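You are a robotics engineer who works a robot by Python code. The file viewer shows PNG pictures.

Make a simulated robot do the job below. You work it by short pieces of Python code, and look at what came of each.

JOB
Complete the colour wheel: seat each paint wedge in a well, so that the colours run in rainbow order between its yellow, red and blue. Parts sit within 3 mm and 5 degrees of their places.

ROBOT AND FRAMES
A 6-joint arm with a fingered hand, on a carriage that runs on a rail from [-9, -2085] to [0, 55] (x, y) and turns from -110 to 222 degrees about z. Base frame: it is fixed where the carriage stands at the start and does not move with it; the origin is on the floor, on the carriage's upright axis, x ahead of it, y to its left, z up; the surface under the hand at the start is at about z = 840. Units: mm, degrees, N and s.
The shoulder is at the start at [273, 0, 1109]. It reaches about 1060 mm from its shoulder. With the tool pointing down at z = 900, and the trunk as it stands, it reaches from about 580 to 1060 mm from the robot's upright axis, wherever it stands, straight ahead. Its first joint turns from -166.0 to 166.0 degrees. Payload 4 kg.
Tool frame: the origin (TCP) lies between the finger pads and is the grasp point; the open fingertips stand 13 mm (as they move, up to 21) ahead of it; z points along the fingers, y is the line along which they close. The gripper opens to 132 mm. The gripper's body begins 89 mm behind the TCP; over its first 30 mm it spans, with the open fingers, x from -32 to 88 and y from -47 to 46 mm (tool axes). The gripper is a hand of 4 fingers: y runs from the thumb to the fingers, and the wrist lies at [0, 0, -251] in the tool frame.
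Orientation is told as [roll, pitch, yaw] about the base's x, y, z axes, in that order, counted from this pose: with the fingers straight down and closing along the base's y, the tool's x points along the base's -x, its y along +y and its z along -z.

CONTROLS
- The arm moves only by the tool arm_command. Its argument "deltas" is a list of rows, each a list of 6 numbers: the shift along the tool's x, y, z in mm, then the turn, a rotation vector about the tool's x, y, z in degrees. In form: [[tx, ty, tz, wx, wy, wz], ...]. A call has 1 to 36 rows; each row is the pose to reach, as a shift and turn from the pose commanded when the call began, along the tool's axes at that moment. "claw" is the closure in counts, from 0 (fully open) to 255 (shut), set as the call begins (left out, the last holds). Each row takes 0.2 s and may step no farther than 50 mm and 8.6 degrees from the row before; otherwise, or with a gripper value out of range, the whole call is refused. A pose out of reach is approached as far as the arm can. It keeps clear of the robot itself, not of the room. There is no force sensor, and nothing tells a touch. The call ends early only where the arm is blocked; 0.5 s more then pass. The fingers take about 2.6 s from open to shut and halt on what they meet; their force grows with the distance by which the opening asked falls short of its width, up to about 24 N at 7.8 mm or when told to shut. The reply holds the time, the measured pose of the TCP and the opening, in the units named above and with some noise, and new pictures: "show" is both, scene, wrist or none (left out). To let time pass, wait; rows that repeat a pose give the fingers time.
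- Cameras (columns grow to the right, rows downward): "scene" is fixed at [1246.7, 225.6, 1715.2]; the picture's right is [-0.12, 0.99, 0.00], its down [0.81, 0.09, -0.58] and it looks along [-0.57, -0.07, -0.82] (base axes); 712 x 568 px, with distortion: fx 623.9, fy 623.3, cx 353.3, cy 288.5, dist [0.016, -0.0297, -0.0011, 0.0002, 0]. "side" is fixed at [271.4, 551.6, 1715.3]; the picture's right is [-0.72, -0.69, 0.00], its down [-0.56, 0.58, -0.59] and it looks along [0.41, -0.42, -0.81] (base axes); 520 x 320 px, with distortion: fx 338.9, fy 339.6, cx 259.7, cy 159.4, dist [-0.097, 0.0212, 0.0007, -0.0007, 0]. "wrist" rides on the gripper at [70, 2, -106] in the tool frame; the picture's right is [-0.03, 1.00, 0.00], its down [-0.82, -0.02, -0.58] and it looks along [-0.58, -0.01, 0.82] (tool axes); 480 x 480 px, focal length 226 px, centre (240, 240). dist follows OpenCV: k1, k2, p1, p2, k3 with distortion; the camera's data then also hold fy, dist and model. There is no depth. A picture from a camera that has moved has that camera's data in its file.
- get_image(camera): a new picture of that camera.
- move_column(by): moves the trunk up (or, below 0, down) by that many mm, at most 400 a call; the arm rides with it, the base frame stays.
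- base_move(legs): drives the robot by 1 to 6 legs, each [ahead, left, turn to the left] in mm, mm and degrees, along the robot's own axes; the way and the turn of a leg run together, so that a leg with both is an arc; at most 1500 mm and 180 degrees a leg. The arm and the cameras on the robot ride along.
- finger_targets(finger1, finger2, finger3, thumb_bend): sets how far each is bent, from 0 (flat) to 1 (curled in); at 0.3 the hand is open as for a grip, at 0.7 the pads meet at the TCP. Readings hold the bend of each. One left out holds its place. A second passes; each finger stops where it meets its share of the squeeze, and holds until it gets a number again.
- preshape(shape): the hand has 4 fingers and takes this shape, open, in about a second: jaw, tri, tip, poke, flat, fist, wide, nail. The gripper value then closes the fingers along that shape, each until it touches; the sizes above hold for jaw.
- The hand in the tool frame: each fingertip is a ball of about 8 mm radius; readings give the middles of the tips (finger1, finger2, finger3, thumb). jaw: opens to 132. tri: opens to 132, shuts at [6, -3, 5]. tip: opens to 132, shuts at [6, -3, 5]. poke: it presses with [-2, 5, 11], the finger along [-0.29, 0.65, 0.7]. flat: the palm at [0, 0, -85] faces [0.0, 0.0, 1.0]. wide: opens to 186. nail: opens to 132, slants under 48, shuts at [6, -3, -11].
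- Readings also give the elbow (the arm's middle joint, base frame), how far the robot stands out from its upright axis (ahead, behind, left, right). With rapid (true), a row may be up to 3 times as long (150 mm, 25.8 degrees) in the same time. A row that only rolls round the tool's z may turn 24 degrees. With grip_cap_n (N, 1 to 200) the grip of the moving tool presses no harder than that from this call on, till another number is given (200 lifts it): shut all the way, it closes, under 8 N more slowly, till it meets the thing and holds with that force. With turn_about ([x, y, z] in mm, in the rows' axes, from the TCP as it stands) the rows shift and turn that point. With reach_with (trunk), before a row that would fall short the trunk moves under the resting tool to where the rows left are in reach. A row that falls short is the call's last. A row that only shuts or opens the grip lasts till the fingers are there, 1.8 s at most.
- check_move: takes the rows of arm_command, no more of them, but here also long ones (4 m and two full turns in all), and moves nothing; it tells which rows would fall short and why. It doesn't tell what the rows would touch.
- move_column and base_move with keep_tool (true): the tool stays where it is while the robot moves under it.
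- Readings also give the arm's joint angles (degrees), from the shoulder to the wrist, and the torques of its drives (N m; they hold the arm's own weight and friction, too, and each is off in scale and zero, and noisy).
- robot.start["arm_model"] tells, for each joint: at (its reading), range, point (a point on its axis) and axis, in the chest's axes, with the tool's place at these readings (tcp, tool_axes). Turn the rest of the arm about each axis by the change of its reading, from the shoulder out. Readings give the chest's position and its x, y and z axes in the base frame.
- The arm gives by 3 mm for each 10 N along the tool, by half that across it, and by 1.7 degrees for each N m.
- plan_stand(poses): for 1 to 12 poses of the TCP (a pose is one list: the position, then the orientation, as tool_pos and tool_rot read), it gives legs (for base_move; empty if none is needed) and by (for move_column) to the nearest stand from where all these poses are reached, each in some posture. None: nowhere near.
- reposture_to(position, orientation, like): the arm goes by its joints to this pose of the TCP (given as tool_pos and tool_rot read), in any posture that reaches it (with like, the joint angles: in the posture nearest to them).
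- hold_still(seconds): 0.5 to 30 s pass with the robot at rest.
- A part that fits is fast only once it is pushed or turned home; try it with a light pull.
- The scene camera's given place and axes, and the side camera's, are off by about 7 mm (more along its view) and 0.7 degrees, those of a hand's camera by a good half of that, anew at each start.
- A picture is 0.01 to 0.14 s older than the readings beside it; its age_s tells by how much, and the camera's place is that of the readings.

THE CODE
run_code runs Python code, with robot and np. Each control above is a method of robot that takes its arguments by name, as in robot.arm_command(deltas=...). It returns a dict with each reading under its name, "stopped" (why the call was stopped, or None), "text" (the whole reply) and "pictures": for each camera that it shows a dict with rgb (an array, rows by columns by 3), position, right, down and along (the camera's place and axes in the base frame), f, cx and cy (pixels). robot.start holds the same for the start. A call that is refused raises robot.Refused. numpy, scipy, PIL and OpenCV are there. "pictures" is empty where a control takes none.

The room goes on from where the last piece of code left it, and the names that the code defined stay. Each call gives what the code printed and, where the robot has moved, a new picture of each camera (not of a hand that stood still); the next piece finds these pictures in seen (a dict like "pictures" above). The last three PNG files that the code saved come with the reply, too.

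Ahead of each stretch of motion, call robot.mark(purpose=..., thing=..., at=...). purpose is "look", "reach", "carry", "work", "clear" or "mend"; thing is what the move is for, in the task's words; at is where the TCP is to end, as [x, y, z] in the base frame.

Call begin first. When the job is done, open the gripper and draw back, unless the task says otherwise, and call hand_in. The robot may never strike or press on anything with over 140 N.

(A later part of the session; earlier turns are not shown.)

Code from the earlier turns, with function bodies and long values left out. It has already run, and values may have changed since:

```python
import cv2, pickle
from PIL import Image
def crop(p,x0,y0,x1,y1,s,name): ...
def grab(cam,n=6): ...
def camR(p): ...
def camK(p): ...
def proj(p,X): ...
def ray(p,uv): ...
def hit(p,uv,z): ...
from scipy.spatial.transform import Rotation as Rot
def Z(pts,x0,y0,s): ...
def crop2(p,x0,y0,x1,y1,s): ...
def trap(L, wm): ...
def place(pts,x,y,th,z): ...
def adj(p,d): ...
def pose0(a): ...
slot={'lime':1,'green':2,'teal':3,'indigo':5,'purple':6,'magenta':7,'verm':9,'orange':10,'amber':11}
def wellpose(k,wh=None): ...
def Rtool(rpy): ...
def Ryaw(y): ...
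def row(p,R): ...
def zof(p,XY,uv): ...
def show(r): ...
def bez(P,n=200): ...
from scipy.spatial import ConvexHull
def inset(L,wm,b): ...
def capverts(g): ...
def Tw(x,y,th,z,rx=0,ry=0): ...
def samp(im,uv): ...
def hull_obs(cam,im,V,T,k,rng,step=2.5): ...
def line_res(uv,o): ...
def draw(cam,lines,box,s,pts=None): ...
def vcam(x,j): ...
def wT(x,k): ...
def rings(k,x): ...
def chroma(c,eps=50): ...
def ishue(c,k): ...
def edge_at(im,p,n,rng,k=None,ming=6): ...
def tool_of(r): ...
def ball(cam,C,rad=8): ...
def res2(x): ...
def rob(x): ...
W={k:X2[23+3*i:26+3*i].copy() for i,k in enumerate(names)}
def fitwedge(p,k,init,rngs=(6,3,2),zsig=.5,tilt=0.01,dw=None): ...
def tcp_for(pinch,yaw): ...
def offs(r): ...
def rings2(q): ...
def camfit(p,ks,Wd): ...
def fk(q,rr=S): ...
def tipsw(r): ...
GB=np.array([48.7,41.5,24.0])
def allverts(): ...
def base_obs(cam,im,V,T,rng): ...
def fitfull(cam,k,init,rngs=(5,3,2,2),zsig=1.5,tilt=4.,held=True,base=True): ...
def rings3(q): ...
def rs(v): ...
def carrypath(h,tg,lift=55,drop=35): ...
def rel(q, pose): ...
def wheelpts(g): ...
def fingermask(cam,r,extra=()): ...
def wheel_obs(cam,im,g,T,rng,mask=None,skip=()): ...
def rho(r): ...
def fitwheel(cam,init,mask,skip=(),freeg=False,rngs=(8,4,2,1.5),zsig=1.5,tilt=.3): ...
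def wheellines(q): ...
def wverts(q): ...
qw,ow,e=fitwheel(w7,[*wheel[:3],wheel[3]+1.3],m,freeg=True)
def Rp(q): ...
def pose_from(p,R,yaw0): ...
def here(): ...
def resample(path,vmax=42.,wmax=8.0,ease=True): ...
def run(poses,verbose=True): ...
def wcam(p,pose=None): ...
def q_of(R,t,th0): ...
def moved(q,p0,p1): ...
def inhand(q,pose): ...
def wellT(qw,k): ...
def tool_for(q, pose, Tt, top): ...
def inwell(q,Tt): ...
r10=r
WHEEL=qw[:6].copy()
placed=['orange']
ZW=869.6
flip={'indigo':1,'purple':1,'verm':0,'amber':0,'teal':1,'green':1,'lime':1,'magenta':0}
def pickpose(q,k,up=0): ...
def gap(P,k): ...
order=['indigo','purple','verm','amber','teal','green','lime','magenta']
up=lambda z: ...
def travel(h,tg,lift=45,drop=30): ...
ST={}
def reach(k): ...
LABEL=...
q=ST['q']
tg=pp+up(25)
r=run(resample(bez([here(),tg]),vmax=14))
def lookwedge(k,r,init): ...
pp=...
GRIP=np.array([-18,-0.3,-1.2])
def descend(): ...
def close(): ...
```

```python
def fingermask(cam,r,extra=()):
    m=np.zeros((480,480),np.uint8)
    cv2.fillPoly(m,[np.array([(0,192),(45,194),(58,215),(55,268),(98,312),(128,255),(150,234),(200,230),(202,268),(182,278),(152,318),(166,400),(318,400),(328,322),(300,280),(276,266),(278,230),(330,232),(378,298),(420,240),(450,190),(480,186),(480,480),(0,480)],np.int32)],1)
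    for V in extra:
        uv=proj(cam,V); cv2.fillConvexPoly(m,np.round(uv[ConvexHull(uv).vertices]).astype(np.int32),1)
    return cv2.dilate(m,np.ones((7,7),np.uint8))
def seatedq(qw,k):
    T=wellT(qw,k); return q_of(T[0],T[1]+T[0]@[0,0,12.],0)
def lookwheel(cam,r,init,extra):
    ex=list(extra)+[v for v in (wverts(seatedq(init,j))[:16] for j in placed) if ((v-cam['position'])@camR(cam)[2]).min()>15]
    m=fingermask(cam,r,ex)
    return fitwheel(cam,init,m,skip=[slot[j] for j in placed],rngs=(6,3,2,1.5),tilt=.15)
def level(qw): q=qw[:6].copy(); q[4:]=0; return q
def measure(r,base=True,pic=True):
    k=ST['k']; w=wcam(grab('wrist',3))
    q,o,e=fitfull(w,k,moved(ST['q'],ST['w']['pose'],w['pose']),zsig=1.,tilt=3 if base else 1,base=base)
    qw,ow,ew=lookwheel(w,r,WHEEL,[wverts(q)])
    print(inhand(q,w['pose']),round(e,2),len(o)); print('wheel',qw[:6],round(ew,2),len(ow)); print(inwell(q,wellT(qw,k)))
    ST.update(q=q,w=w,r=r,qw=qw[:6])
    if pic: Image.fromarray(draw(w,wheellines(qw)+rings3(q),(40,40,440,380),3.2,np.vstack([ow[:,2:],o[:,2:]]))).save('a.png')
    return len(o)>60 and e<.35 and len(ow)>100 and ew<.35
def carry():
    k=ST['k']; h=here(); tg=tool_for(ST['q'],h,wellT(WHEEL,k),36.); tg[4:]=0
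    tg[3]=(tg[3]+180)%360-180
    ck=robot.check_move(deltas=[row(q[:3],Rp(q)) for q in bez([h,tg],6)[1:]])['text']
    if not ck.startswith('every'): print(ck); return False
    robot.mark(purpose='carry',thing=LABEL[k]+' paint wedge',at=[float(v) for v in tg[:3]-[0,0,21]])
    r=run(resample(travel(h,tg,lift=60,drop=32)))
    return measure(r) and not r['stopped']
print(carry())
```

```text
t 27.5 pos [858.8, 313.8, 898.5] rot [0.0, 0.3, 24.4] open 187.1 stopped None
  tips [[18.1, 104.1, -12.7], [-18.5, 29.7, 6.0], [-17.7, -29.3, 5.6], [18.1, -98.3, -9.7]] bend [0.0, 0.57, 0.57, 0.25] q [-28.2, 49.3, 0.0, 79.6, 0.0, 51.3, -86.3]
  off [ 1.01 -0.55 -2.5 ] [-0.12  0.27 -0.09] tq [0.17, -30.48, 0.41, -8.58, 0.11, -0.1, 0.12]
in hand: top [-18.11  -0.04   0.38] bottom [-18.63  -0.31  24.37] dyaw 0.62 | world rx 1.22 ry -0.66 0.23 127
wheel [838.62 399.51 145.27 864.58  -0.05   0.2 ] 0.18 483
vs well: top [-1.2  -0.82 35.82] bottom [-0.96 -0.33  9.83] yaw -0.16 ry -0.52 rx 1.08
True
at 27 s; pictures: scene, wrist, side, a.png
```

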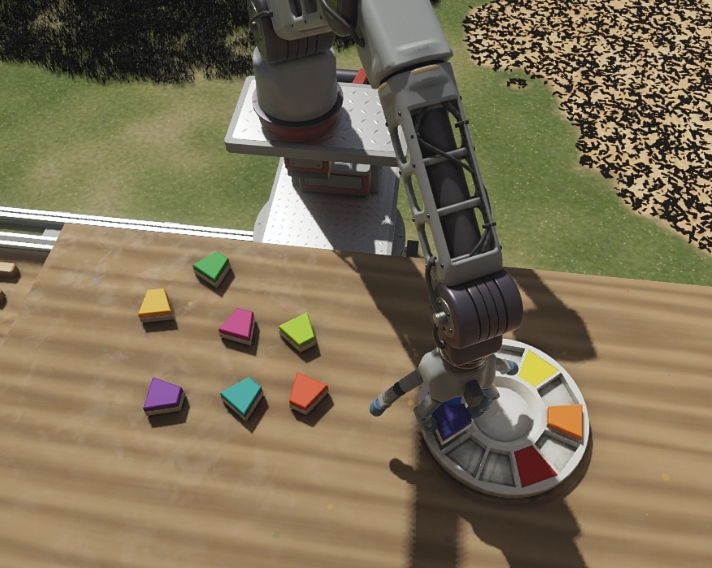

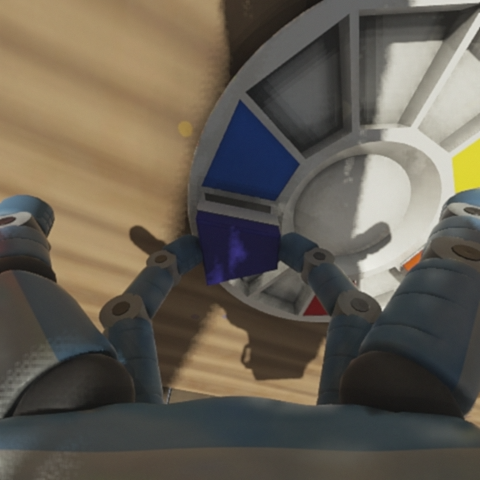

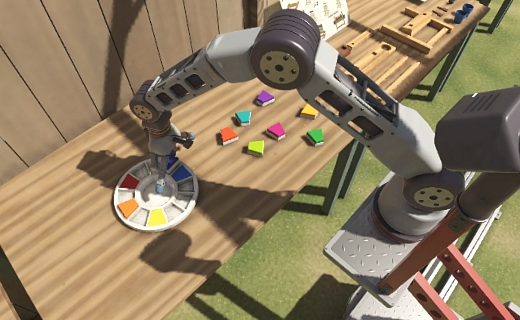

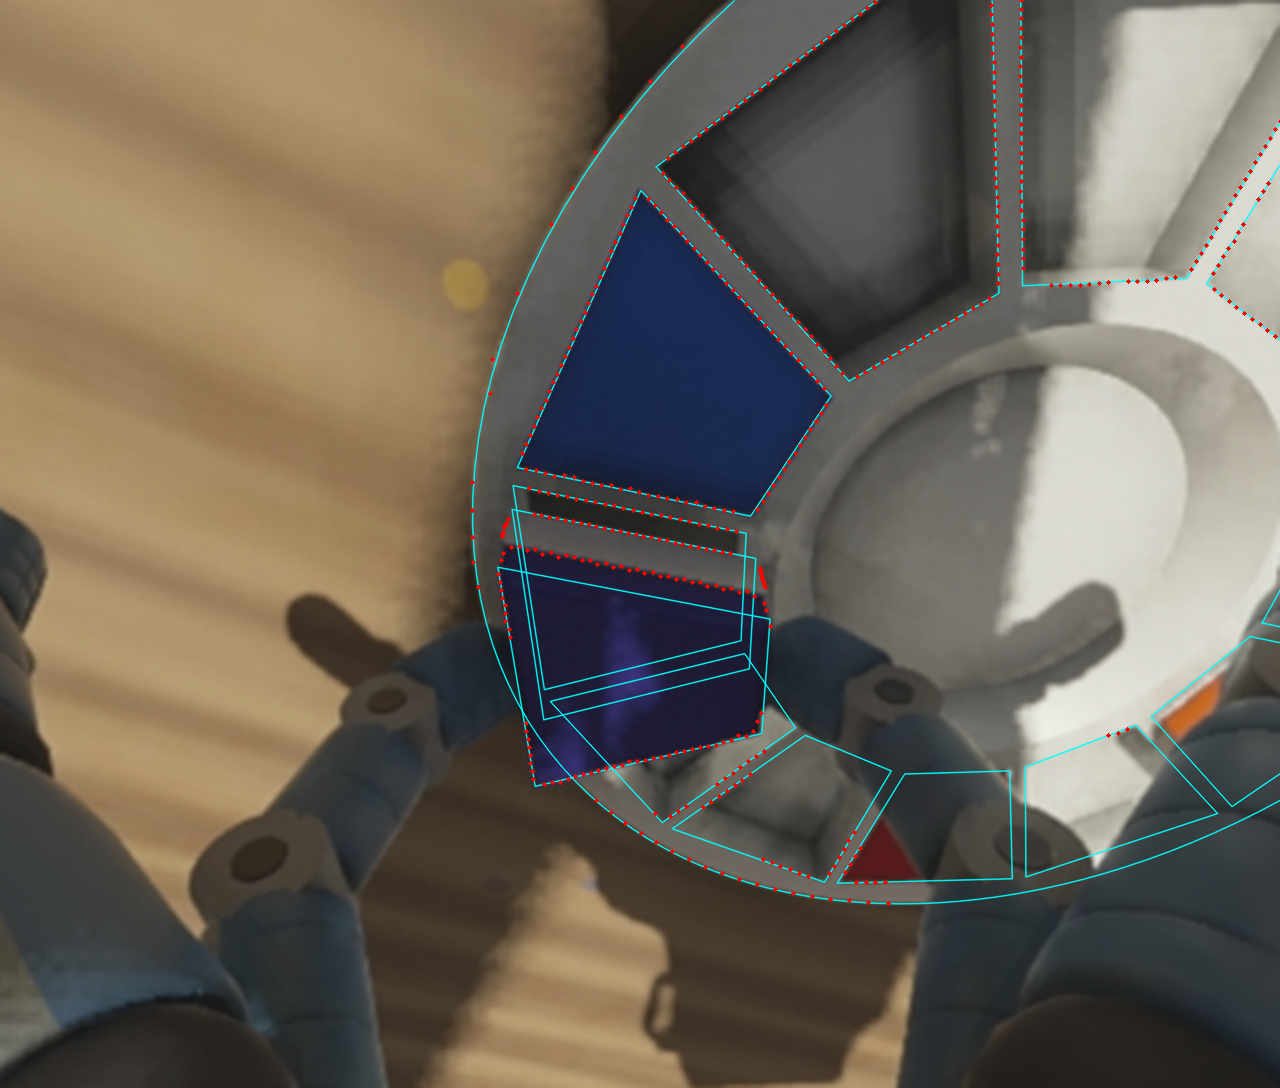

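```python
def insert():
    k=ST['k']; h=here(); q=ST['q'].copy(); Tt=wellT(ST['qw'],k); T=Tw(*q)
    e=Rot.from_matrix(Tt[0].T@T[0]).as_euler('ZYX',degrees=True)
    if np.hypot(e[1],e[2])<1.8:   # too small to matter: line up the lower body, keep the wrist upright
        low=T[1]+T[0]@[0,0,-20]; q=np.array([low[0],low[1],q[2],low[2]+20,0,0]); Tt=(Tw(0,0,ST['qw'][2]+30*slot[k],0)[0],Tt[1])
    tips=tipsw(ST['r'])[1:3]; under=ST['q'][3]-tips[:,2].min()+8
    top=max(13.0,under+0.9)
    a=tool_for(q,h,Tt,29.5); b=tool_for(q,h,Tt,top)
    a0=a.copy(); a0[2]=(h[2]+a[2])/2
    ps=np.vstack([[(h+a0)/2*1.0+(a0-h)*np.array([.3,.3,0,.3,.3,.3])],[a],[a+(b-a)*.3],[a+(b-a)*.62],[a+(b-a)*.88],[b]])
    r=run(ps)
    ok=measure(r,base=False)
    Tt=wellT(ST['qw'],k); d=(Tw(*ST['q'])[1]-Tt[1])@Tt[0]
    return ok and d[2]<top+2 and np.hypot(*d[:2])<1.8 and np.hypot(*ST['q'][4:])<3 and not r['stopped']
def release():
    k=ST['k']; robot.mark(purpose='clear',thing=LABEL[k]+' paint wedge',at=[float(v) for v in here()[:3]+[0,0,35]])
    r=robot.finger_targets(finger2=0.49,finger3=0.49); show(r)
    w=wcam(grab('wrist',3)); i0=ST['q'].copy(); i0[3]=ST['qw'][3]+12.5
    q,o,e=fitfull(w,k,i0,base=False,tilt=1,held=False,zsig=3)
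    qw,ow,ew=lookwheel(w,r,ST['qw'],[wverts(q)]); print('released',inwell(q,wellT(qw,k)),round(e,2),len(o),'wheel',qw[:4])
    Image.fromarray(draw(w,wheellines(qw)+rings3(q)[:1],(140,150,340,330),6)).save('b.png')
    placed.append(k); ST.update(r=r)
    d=(Tw(*q)[1]-wellT(qw,k)[1])@wellT(qw,k)[0]
    return d[2]<13.4
if insert(): print(release())
```

```text
t 28.9 pos [859.7, 313.4, 879.8] rot [0.0, 0.2, 24.4] open 187.1 stopped None
  tips [[18.1, 104.1, -12.7], [-18.5, 29.7, 6.0], [-17.7, -29.3, 5.6], [18.1, -98.3, -9.7]] bend [0.0, 0.57, 0.57, 0.25] q [-28.1, 50.9, 0.0, 79.8, 0.0, 49.3, -86.3]
  off [ 1.   -0.15  0.1 ] [-0.08  0.18 -0.25] tq [0.58, -29.04, 0.19, -8.38, 0.19, -0.06, 0.06]
in hand: top [-17.66  -0.02   0.04] bottom [-18.34  -0.12  24.03] dyaw 0.69 | world rx 1.63 ry -0.24 0.13 83
wheel [838.14 399.13 145.43 863.51   0.02   0.1 ] 0.19 398
vs well: top [-0.36 -0.52 16.01] bottom [-0.29  0.21 -9.98] yaw -0.10 ry -0.15 rx 1.60
t 29.9 pos [859.7, 313.3, 879.6] rot [0.1, 0.0, 24.4] open 187.1 stopped None
  tips [[18.1, 104.1, -12.7], [-17.3, 42.4, 5.3], [-18.3, -42.9, 5.0], [18.1, -98.3, -9.7]] bend [0.0, 0.49, 0.49, 0.26] q [-28.1, 50.9, 0.0, 79.8, 0.0, 49.3, -86.3]
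released vs well: top [-0.25  0.44 11.7 ] bottom [ -0.28   0.75 -14.3 ] yaw -0.24 ry 0.08 rx 0.68 0.13 91 wheel [838.11 399.19 145.46 863.7 ]
True
at 30 s; pictures: scene, wrist, side, a.png, b.png
```

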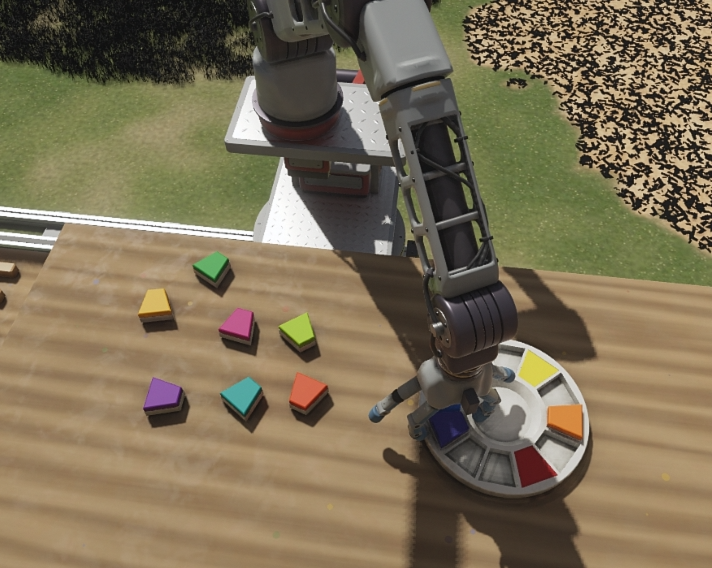

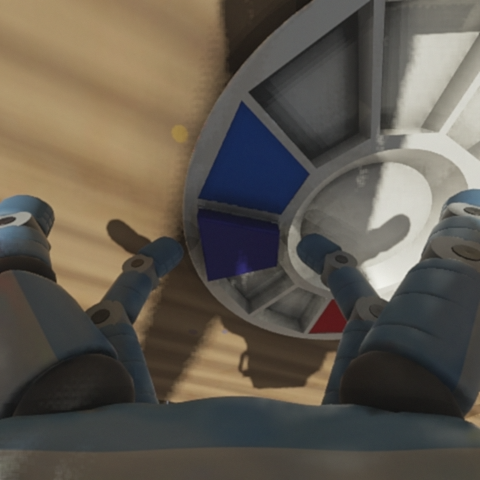

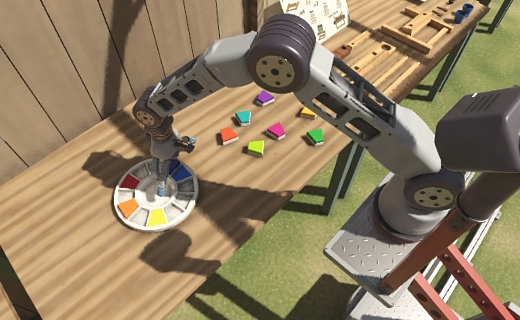

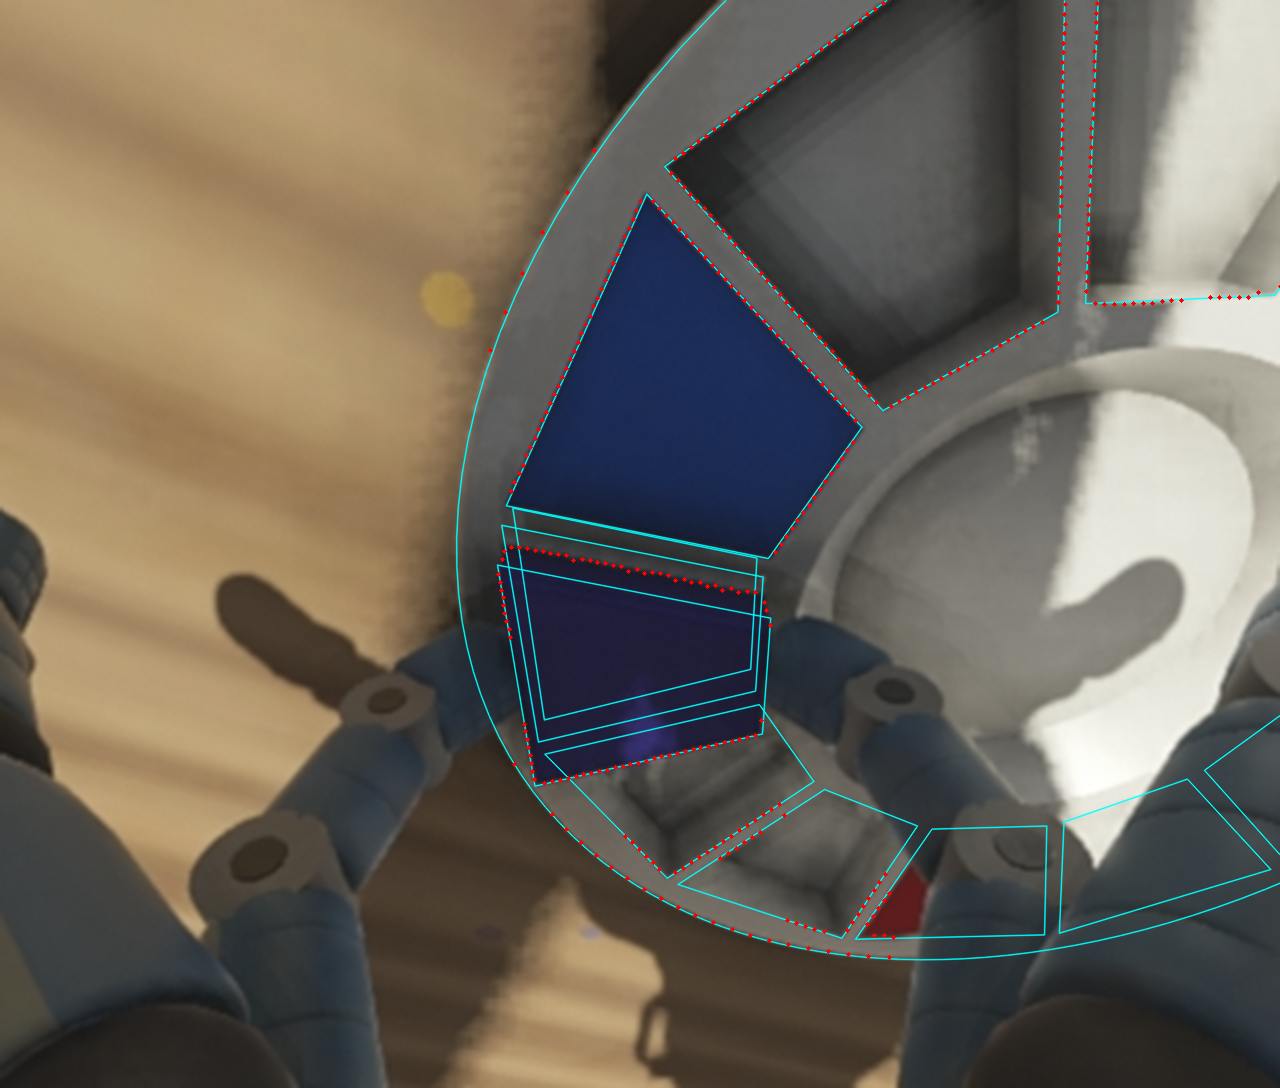

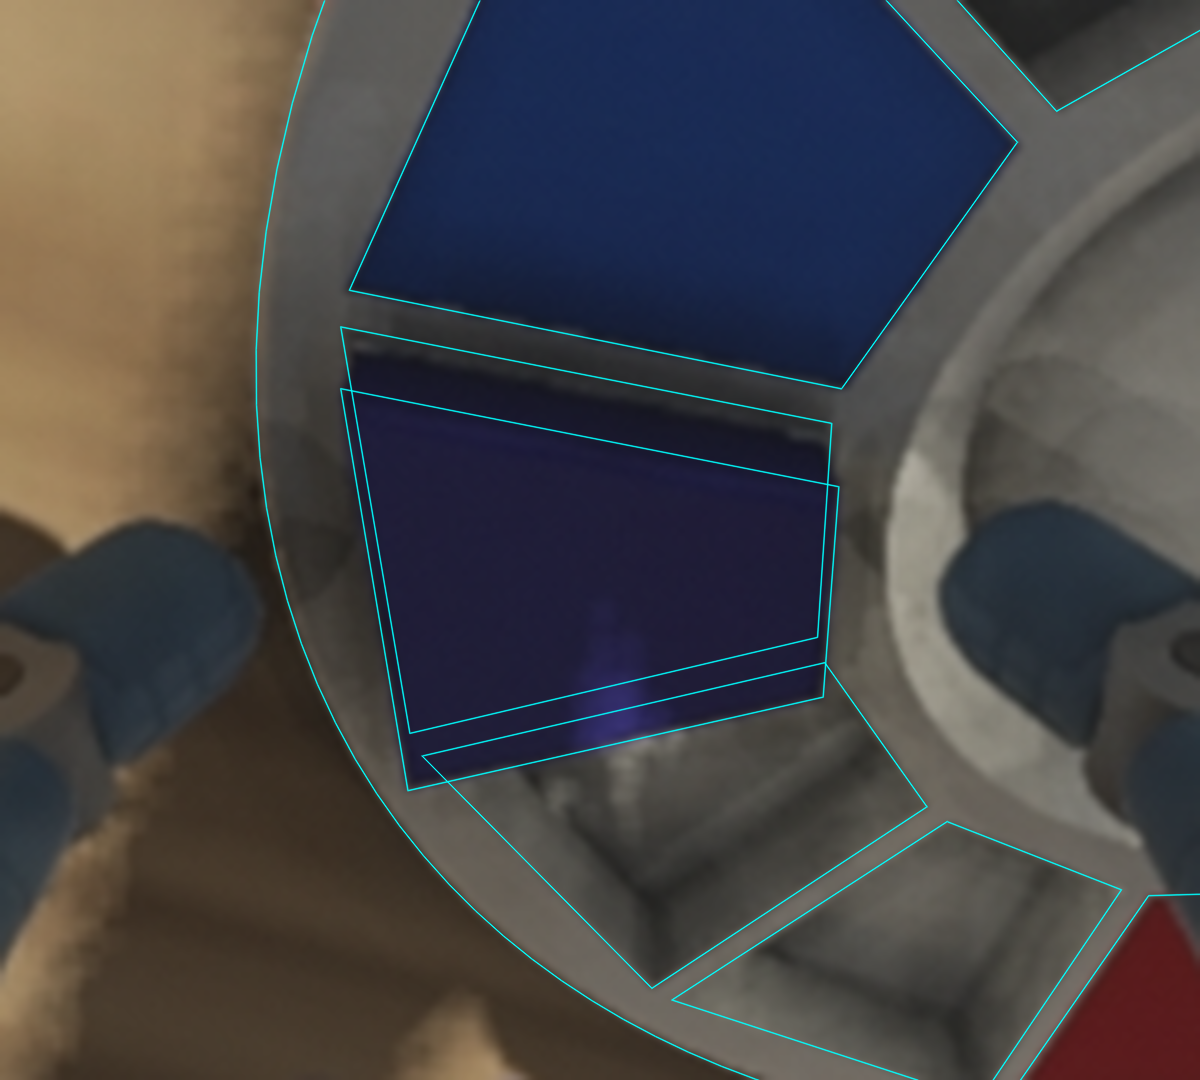

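```python
import itertools
rest=['purple','verm','amber','teal','green','lime','magenta']
tipsT=np.array(ST['r']['fingertips'])
def j7(p): return -90-p[3]+np.degrees(np.arctan2(p[1],p[0]-273))
opt={}
for k in rest:
    for fl in (0,1):
        flip[k]=fl
        a=pickpose([*W[k],ZW],k); s=seatedq(WHEEL,k); b=pickpose(s,k)
        for p in (a,b): p[3]+=360*np.round(j7(p)/360)
        tp=tipsT@Rp(a).T+a[:3]
        block={j for j in rest if j!=k and min(gap(t,j) for t in tp)<16}
        ok=abs(j7(a))<164 and abs(j7(b))<164 and np.hypot(b[0]-273,b[1])<785
        print(k,fl,a[:4],b[:4],round(j7(a)),round(j7(b)),round(np.hypot(b[0]-273,b[1])),block,ok)
        if ok: opt[k,fl]=(a,b,block)
def cost(a,b): return max((np.linalg.norm(a[:2]-b[:2])+60)/42,abs(a[3]-b[3])/8+2)+abs(a[3]-b[3])/60
best=[]
for perm in itertools.permutations(rest):
    states=[(0,here(),())]
    for i,k in enumerate(perm):
        new=[]
        for fl in (0,1):
            if (k,fl) not in opt or opt[k,fl][2]&set(perm[i+1:]): continue
            a,b,_=opt[k,fl]
            new.append(min([(c+cost(p,a)+cost(a,b),b,f+(fl,)) for c,p,f in states],key=lambda t:t[0]))
        states=new
        if not states: break
    if states: c,_,f=min(states,key=lambda t:t[0]); best.append((round(c,1),perm,f))
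best.sort(); print(*best[:6],sep='\n')
```

```text
purple 0 [ 893.36 -103.54  868.4  -178.21] [ 919.25  364.9   875.82 -125.02] 79 64 742 set() True
purple 1 [ 857.36 -104.07  868.4     1.79] [898.1  335.76 875.82  54.98] -102 -117 710 {'teal'} True
verm 0 [839.56  87.12 868.4   71.13] [872.85 481.76 875.82 -35.02] -152 -16 769 {'lime'} True
verm 1 [ 851.77  120.99  868.4  -108.87] [ 901.99  460.61  875.82 -215.02] 31 161 780 set() True
amber 0 [ 710.44 -148.8   868.4   -76.32] [784.54 471.46 875.82  24.98] -32 -72 696 set() True
amber 1 [ 718.37 -183.92  868.4  -256.32] [ 817.43  486.11  875.82 -155.02] 144 107 730 set() True
teal 0 [ 869.02   28.45  868.4  -124.3 ] [ 802.39  318.5   875.82 -215.02] 37 156 618 set() True
teal 1 [848.24  -0.96 868.4   55.7 ] [773.26 339.65 875.82 -35.02] -146 -21 605 {'lime'} True
green 0 [ 636.24  -74.98  868.4  -120.39] [766.3  347.05 875.82 114.98] 19 -170 603 set() False
green 1 [ 617.51 -105.73  868.4    59.61] [751.64 379.94 875.82 -65.02] -167 13 611 {'amber'} False
lime 0 [ 751.59   64.62  868.4  -232.25] [749.31 389.82 875.82  84.98] 150 -136 615 {'verm'} True
lime 1 [730.02  93.45 868.4  -52.25] [753.06 425.63 875.82 -95.02] -26 47 642 set() True
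magenta 0 [ 740.59   -2.13  868.4  -100.87] [925.93 410.43 875.82 -95.02] 11 37 771 {'teal'} True
magenta 1 [733.22 -37.37 868.4   79.13] [922.18 374.63 875.82  84.98] -174 -145 750 set() False
at 30 s; pictures: none, as the robot has not moved
```

```python
flip['green']=1; a=pickpose([*W['green'],ZW],'green'); b=pickpose(seatedq(WHEEL,'green'),'green')
opt['green',1]=(a,b,{'amber'})
print(robot.check_move(deltas=[row(q[:3],Rp(q)) for q in bez([here()+up(40),a+up(27)],6)]+[row(a[:3],Rp(a))])['text'])
best=[]
for perm in itertools.permutations(rest):
    states=[(0,here(),())]
    for i,k in enumerate(perm):
        new=[]
        for fl in (0,1):
            if (k,fl) not in opt or opt[k,fl][2]&set(perm[i+1:]): continue
            a,b,_=opt[k,fl]
            new.append(min([(c+cost(p,a)+cost(a,b),b,f+(fl,)) for c,p,f in states],key=lambda t:t[0]))
        states=new
        if not states: break
    if states: c,_,f=min(states,key=lambda t:t[0]); best.append((round(c,1),perm,f))
best.sort(); print(*best[:6],sep='\n')
```

```text
every row is in reach
fingertips at the last pose, as now bent (base frame): [[519.0, -69.0, 880.0], [590.0, -69.0, 862.0], [664.0, -113.0, 862.0], [694.0, -171.0, 877.0]]
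(np.float64(190.9), ('amber', 'green', 'lime', 'teal', 'purple', 'magenta', 'verm'), (0, 1, 1, 0, 0, 0, 1))
(np.float64(193.0), ('lime', 'amber', 'teal', 'purple', 'green', 'magenta', 'verm'), (1, 0, 1, 1, 1, 0, 1))
(np.float64(193.4), ('amber', 'green', 'teal', 'purple', 'magenta', 'lime', 'verm'), (0, 1, 0, 0, 0, 1, 1))
(np.float64(193.9), ('lime', 'amber', 'green', 'teal', 'purple', 'magenta', 'verm'), (1, 0, 1, 0, 0, 0, 1))
(np.float64(194.0), ('lime', 'teal', 'purple', 'amber', 'green', 'magenta', 'verm'), (1, 0, 0, 0, 1, 0, 1))
(np.float64(194.4), ('amber', 'green', 'teal', 'purple', 'lime', 'magenta', 'verm'), (0, 1, 0, 0, 1, 0, 1))
at 30 s; pictures: scene, wrist, side
```

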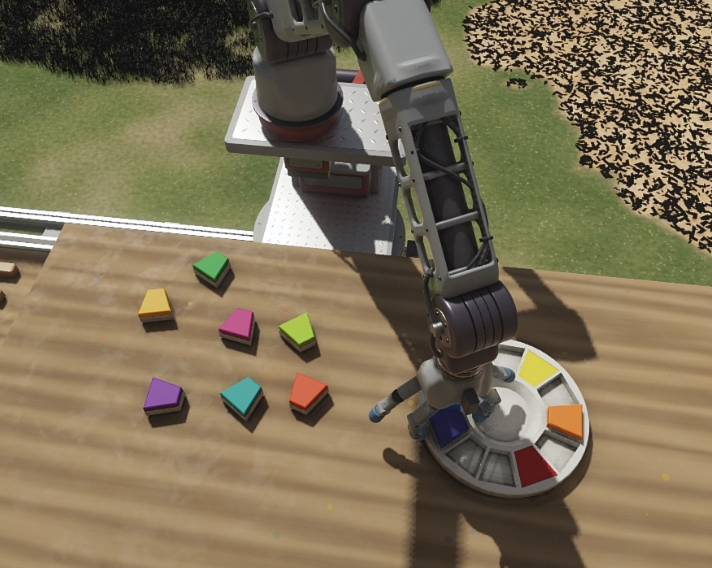

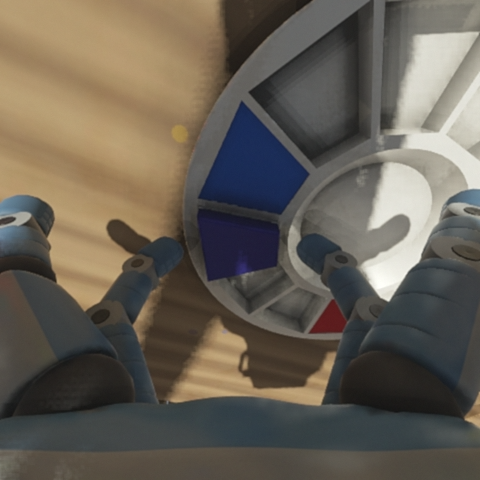

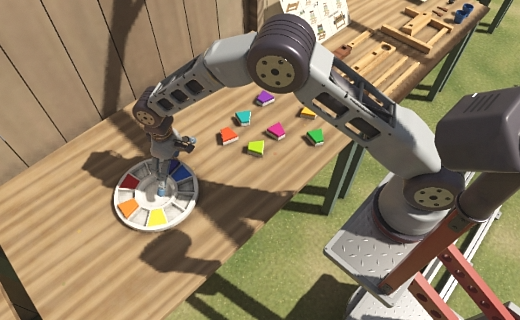

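```python
order=list(best[0][1]); flip.update(dict(zip(order,best[0][2])))
WHEEL=np.array([838.2,399.8,145.2,864.4,0,0]); ZW=869.2
def unwrap(p): p=p.copy(); p[3]+=360*np.round(j7(p)/360); return p
def reach(k):
    pp=unwrap(pickpose([*W[k],ZW],k)); tg=pp+up(26); h=here()
    path=travel(h,tg,lift=55,drop=22)
    ck=robot.check_move(deltas=[row(q[:3],Rp(q)) for q in path[::60][1:]]+[row(pp[:3],Rp(pp))])['text']
    if not ck.startswith('every'): print(ck); return False
    robot.mark(purpose='reach',thing=LABEL[k]+' paint wedge',at=[float(v) for v in pp[:3]])
    r=run(resample(path)); lookwedge(k,r,[*W[k],ZW])
    return ST['ok'] and not r['stopped']
def carry():
    k=ST['k']; h=here(); q=ST['q'].copy(); q[4:]=0
    tg=tool_for(q,h,wellT(WHEEL,k),36.5); tg[4:]=0; tg=unwrap(tg)
    path=travel(h,tg,lift=60,drop=34)
    ck=robot.check_move(deltas=[row(q[:3],Rp(q)) for q in path[::60][1:]]+[row(tg[:3]-[0,0,22],Rp(tg))])['text']
    if not ck.startswith('every'): print(ck); return False
    robot.mark(purpose='carry',thing=LABEL[k]+' paint wedge',at=[float(v) for v in tg[:3]-[0,0,21]])
    r=run(resample(path))
    return measure(r) and not r['stopped']
def fetch(k): return reach(k) and descend() and close() and carry()
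print(fetch('amber'))
```

```text
t 33.5 pos [710.3, -150.1, 893.4] rot [0.3, 0.1, -76.4] open 187.1 stopped None
  tips [[18.1, 104.1, -12.7], [-17.3, 42.4, 5.3], [-18.3, -42.9, 5.0], [18.1, -98.3, -9.7]] bend [0.0, 0.49, 0.49, 0.26] q [19.0, 30.3, 0.0, 121.3, 0.7, 28.3, -33.3]
  off [-0.14 -1.3  -0.6 ] [ 0.17 -0.27 -0.08] tq [0.15, -21.05, 0.36, -6.63, 0.11, -0.03, 0.11]
wedge [ 714.3  -165.63   13.46  869.84   -0.32    0.05] expected [ 714.4  -166.36   13.68  869.2 ] resid 0.20438061448841893 130
before closing in hand: top [-17.72  -0.26  -0.56] bottom [-17.99  -0.31  23.44] dyaw -0.23 | world rx -0.65 ry 0.12 0.22430391572180686 157
t 35.8 pos [711.5, -148.1, 869.8] rot [0.3, 0.0, -76.3] open 187.1 stopped None
  tips [[18.1, 104.1, -12.7], [-18.6, 29.6, 6.2], [-17.8, -29.0, 5.4], [18.1, -98.3, -9.7]] bend [0.0, 0.57, 0.57, 0.26] q [18.9, 33.1, 0.0, 121.6, 0.5, 25.1, -33.1]
gripped in hand: top [-17.42  -0.39   0.66] bottom [-18.31  -0.86  24.64] dyaw -0.83 | world rx -2.15 ry 1.10 0.11471748413501272 121
t 39.9 pos [785.5, 469.2, 899.6] rot [-0.1, 0.2, 26.0] open 187.1 stopped None
  tips [[18.1, 104.1, -12.7], [-18.3, 30.4, 5.6], [-17.8, -29.0, 5.4], [18.1, -98.3, -9.7]] bend [0.0, 0.57, 0.57, 0.26] q [-42.6, 53.3, 0.0, 71.2, -0.1, 55.8, -73.3]
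  off [ 0.07 -1.82 -1.96] [-0.18  0.14 -0.03] tq [0.63, -31.69, 0.23, -8.91, 0.19, -0.11, 0.06]
in hand: top [-17.91   0.08   1.27] bottom [-18.83  -1.09  25.22] dyaw -1.30 | world rx -2.27 ry 2.74 0.17 89
wheel [838.75 399.82 145.27 865.33  -0.04  -0.02] 0.18 402
vs well: top [ 0.71 -0.1  34.9 ] bottom [-0.56 -1.11  8.95] yaw -0.54 ry 2.78 rx -2.25
True
at 40 s; pictures: scene, wrist, side, a.png
```

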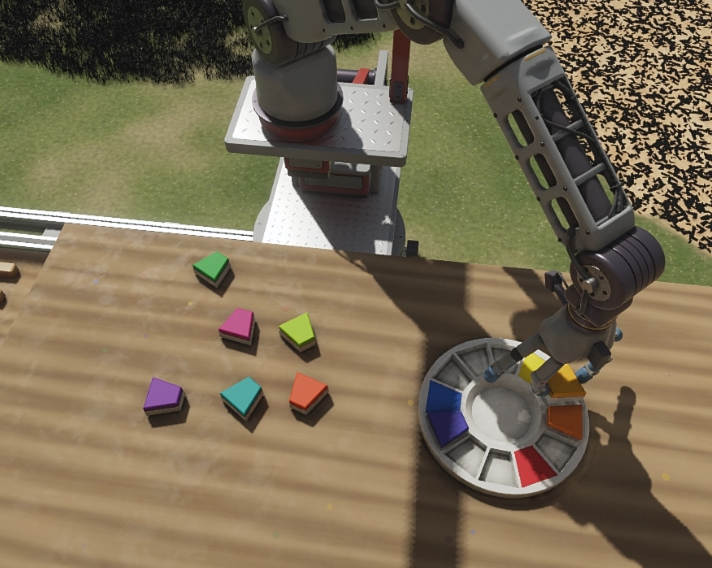

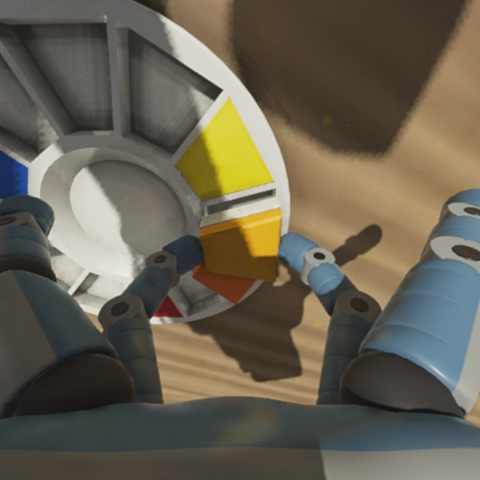

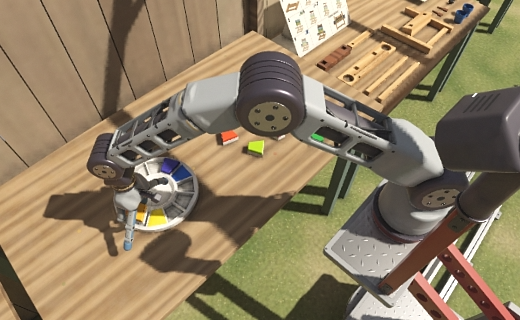

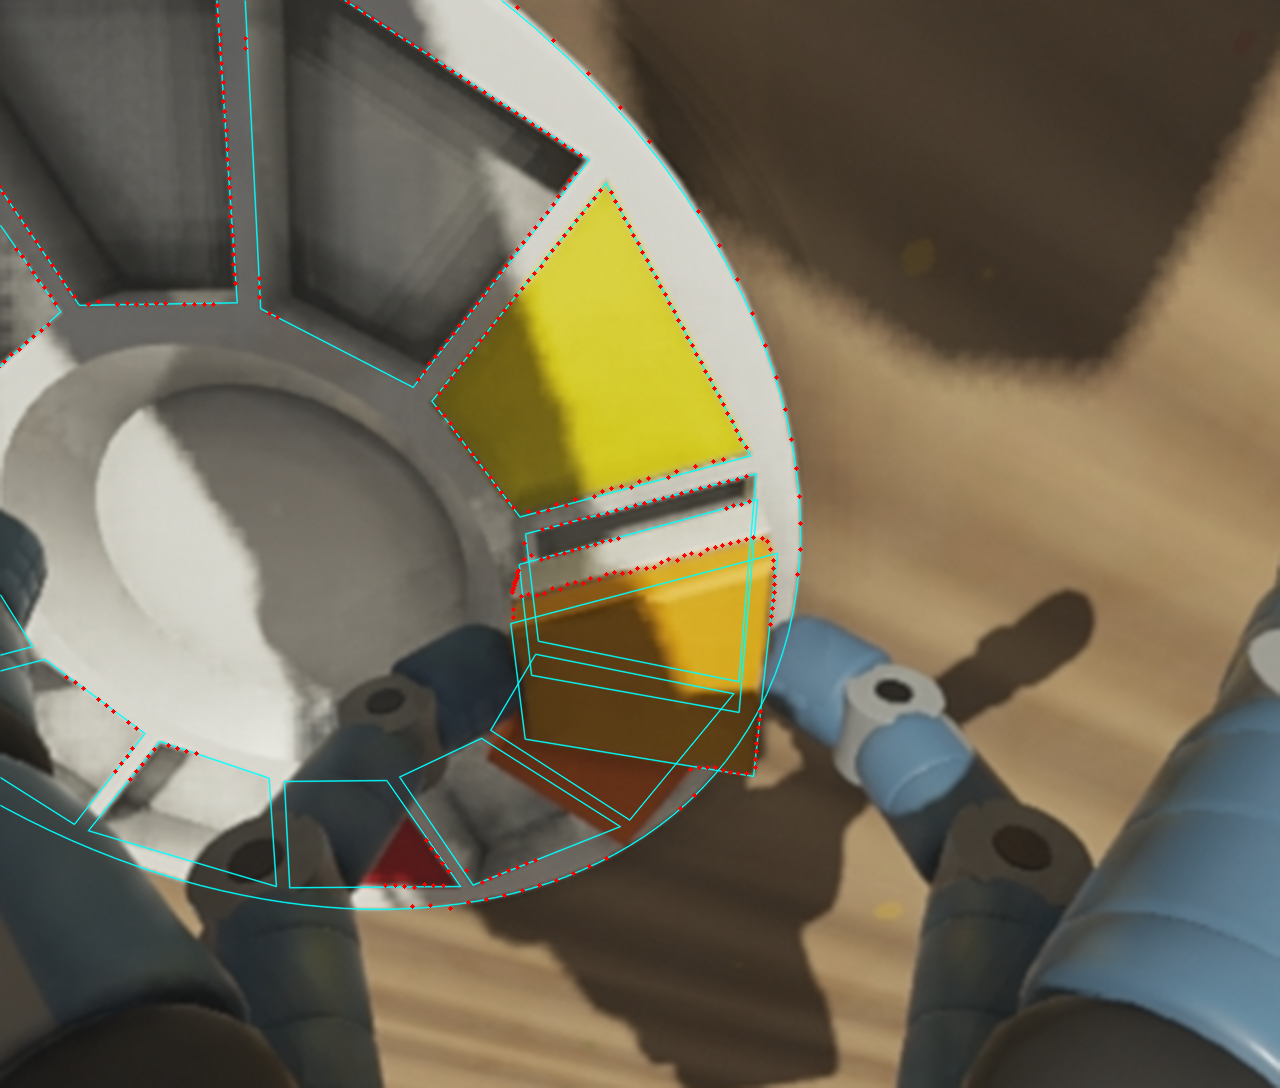

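```python
def edge_rgb(im,p,n,rng,ming=7):
    s=np.arange(-rng-3,rng+3.01,.25); uv=p+s[:,None]*n; t=np.array([-n[1],n[0]])
    if uv.min()<1 or uv.max()>479: return None
    pr=(samp(im,uv)+samp(im,uv+.8*t)+samp(im,uv-.8*t))/3; ii=np.arange(12,len(s)-12)
    g=np.linalg.norm(pr[ii+3]-pr[ii-3],axis=1); j=np.argmax(g)
    if j in(0,len(ii)-1) or g[j]<ming: return None
    i=ii[j]; w=7; d=pr[i+w]-pr[i-w]; f=(pr[i-w:i+w+1]-pr[i-w])@d/(d@d+1e-9)
    c=np.where((f[:-1]<.5)&(f[1:]>=.5))[0]
    if len(c)==0: return None
    c=c[np.argmin(abs(c-w+.5))]
    return p+n*(s[i-w+c]+.25*(.5-f[c])/(f[c+1]-f[c]))
def hull_obs(cam,im,V,T,k,rng,step=2.5):
    uv=proj(cam,V@T[0].T+T[1]); h=ConvexHull(uv).vertices; c=uv.mean(0); out=[]
    for a,b in zip(h,np.roll(h,-1)):
        d=uv[b]-uv[a]; l=np.linalg.norm(d)
        if l<6: continue
        n=np.array([d[1],-d[0]])/l
        if n@(uv[a]-c)<0: n=-n
        for t in np.arange(2.2,l-2,step):
            e=edge_at(im,uv[a]+d*t/l,n,rng,k)
            if e is None and rng<=3 and im.shape[0]==480: e=edge_rgb(im,uv[a]+d*t/l,n,rng)
            if e is not None: out.append((a,b,*e))
    return np.array(out).reshape(-1,4)
w=ST['w']; i0=ST['q'].copy(); i0[4:]=0; i0[3]=w['pose'][2]-0.3
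for tl in (1.,3.):
    q,o,e=fitfull(w,'amber',i0,zsig=1.,tilt=tl,rngs=(5,3,2,2,2)); print(inhand(q,w['pose']),e,len(o)); print(inwell(q,wellT(ST['qw'],'amber')))
Image.fromarray(np.hstack([draw(w,rings3(q),(185,180,295,295),7,o[:,2:]),crop2(w,185,180,295,295,7)])).save('a.png')
```

```text
in hand: top [-17.97  -0.36   0.97] bottom [-18.42  -0.66  24.96] dyaw -0.08 | world rx -1.07 ry 0.72 0.17740826706604146 110
vs well: top [ 0.28 -0.17 35.2 ] bottom [-0.06 -0.65  9.21] yaw 0.67 ry 0.76 rx -1.05
in hand: top [-17.92   0.04   1.25] bottom [-18.73  -1.03  25.21] dyaw -1.20 | world rx -2.00 ry 2.52 0.15849560140367538 110
vs well: top [ 0.67 -0.11 34.92] bottom [-0.49 -1.    8.96] yaw -0.45 ry 2.56 rx -1.98
at 40 s; pictures: a.png
```

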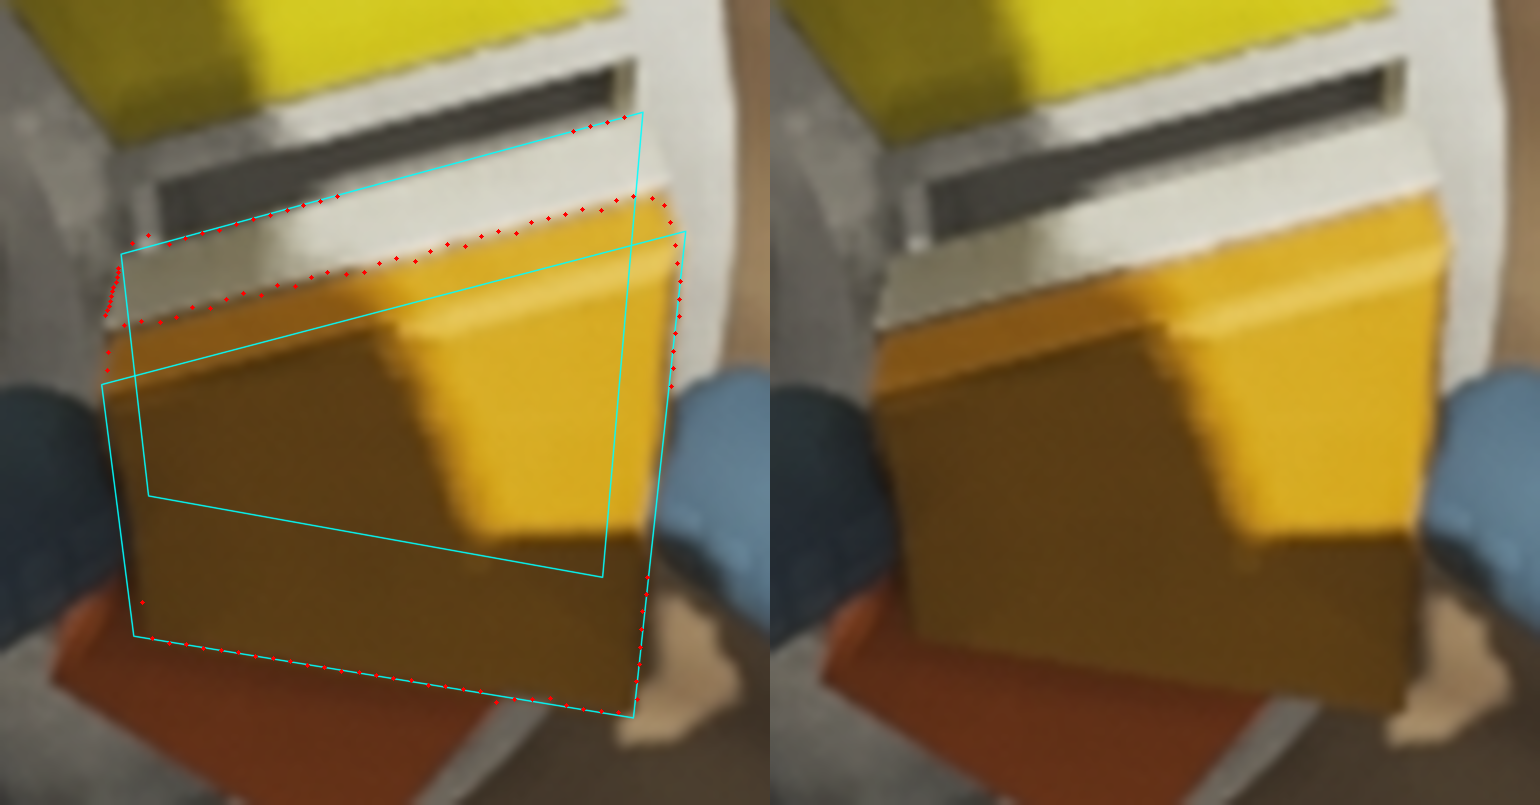

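```python
def measure(r,base=True,pic=True):
    k=ST['k']; w=wcam(grab('wrist',3)); i0=moved(ST['q'],ST['w']['pose'],w['pose']); i0[4:]=0
    q,o,e=fitfull(w,k,i0,zsig=.7,tilt=.8,base=base,rngs=(5,3,2,2))
    qw,ow,ew=lookwheel(w,r,WHEEL,[wverts(q)])
    print(inhand(q,w['pose']),round(e,2),len(o)); print('wheel',qw[:6],round(ew,2),len(ow)); print(inwell(q,wellT(qw,k)))
    ST.update(q=q,w=w,r=r,qw=qw[:6])
    if pic: Image.fromarray(draw(w,wheellines(qw)+rings3(q),(80,80,400,350),4,np.vstack([ow[:,2:],o[:,2:]]))).save('a.png')
    return len(o)>60 and e<.35 and len(ow)>100 and ew<.35
def close():
    k=ST['k']; r=robot.finger_targets(finger2=0.60,finger3=0.60); print('tips',r['fingertips'][1:3])
    i0=ST['q'].copy(); i0[4:]=0
    w=wcam(grab('wrist',3)); q,o,e=fitfull(w,k,i0,rngs=(6,3,2,2),zsig=.7,tilt=.8); print('gripped',inhand(q,w['pose']),e,len(o))
    ST.update(q=q,w=w,r=r)
    Image.fromarray(draw(w,rings3(q)+[ball(w,t_) for t_ in tipsw(r)],(130,140,370,330),5,o[:,2:])).save('a.png')
    gapy=r['fingertips'][1][1]-r['fingertips'][2][1]
    return len(o)>60 and e<.35 and 55<gapy<64
def insert():
    k=ST['k']; h=here(); q=ST['q'].copy(); Tt=wellT(ST['qw'],k); T=Tw(*q)
    e=Rot.from_matrix(Tt[0].T@T[0]).as_euler('ZYX',degrees=True)
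    if np.hypot(e[1],e[2])<1.8:
        low=T[1]+T[0]@[0,0,-14]; q=np.array([low[0],low[1],q[2],low[2]+14,0,0]); Tt=(Tw(0,0,ST['qw'][2]+30*slot[k],0)[0],Tt[1])
    tips=tipsw(ST['r'])[1:3]; under=ST['q'][3]-tips[:,2].min()+8
    top=max(14.0,under+1.7)
    a=tool_for(q,h,Tt,29.5); b=tool_for(q,h,Tt,top)
    f=h+(a-h)*np.array([.8,.8,.35,.8,.8,.8])
    r=run(np.array([f,a,a+(b-a)*.3,a+(b-a)*.62,a+(b-a)*.88,b]))
    ok=measure(r,base=False)
    Tt=wellT(ST['qw'],k); d=(Tw(*ST['q'])[1]-Tt[1])@Tt[0]; print('aimed top',top)
    return ok and d[2]<top+2 and np.hypot(*d[:2])<1.8 and np.hypot(*ST['q'][4:])<3 and not r['stopped']
ST['q']=fitfull(w,'amber',i0,zsig=1.,tilt=.8,rngs=(5,3,2,2,2))[0]
if insert(): print(release())
```

```text
t 41.3 pos [783.9, 470.9, 880.4] rot [-0.1, 0.2, 25.4] open 187.1 stopped None
  tips [[18.1, 104.1, -12.7], [-18.3, 30.4, 5.6], [-17.8, -29.0, 5.4], [18.1, -98.3, -9.7]] bend [0.0, 0.57, 0.57, 0.26] q [-42.6, 54.7, 0.0, 71.5, -0.1, 53.9, -72.8]
  off [-1.18 -0.08 -0.29] [-0.18  0.14  0.1 ] tq [0.54, -30.57, 0.26, -9.25, 0.15, -0.13, 0.09]
in hand: top [-17.9   -0.29   0.7 ] bottom [-17.95  -0.71  24.7 ] dyaw -0.34 | world rx -0.14 ry 1.01 0.26 81
wheel [838.09 399.68 145.06 863.97  -0.01  -0.04] 0.15 310
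vs well: top [ 0.08 -0.08 15.96] bottom [ -0.39  -0.15 -10.04] yaw -0.10 ry 1.05 rx -0.15
aimed top 14.44885760950417
t 42.3 pos [784.0, 471.0, 880.4] rot [-0.1, 0.2, 25.4] open 187.1 stopped None
  tips [[18.1, 104.1, -12.7], [-17.9, 43.0, 5.2], [-18.0, -43.1, 4.3], [18.1, -98.3, -9.7]] bend [0.0, 0.49, 0.49, 0.26] q [-42.6, 54.7, 0.0, 71.5, -0.1, 53.9, -72.8]
released vs well: top [-0.51 -0.61 11.9 ] bottom [ -1.04  -0.95 -14.09] yaw -0.63 ry 1.14 rx -0.78 0.14 100 wheel [838.04 399.66 145.07 864.07]
True
at 42 s; pictures: scene, wrist, side, a.png, b.png
```

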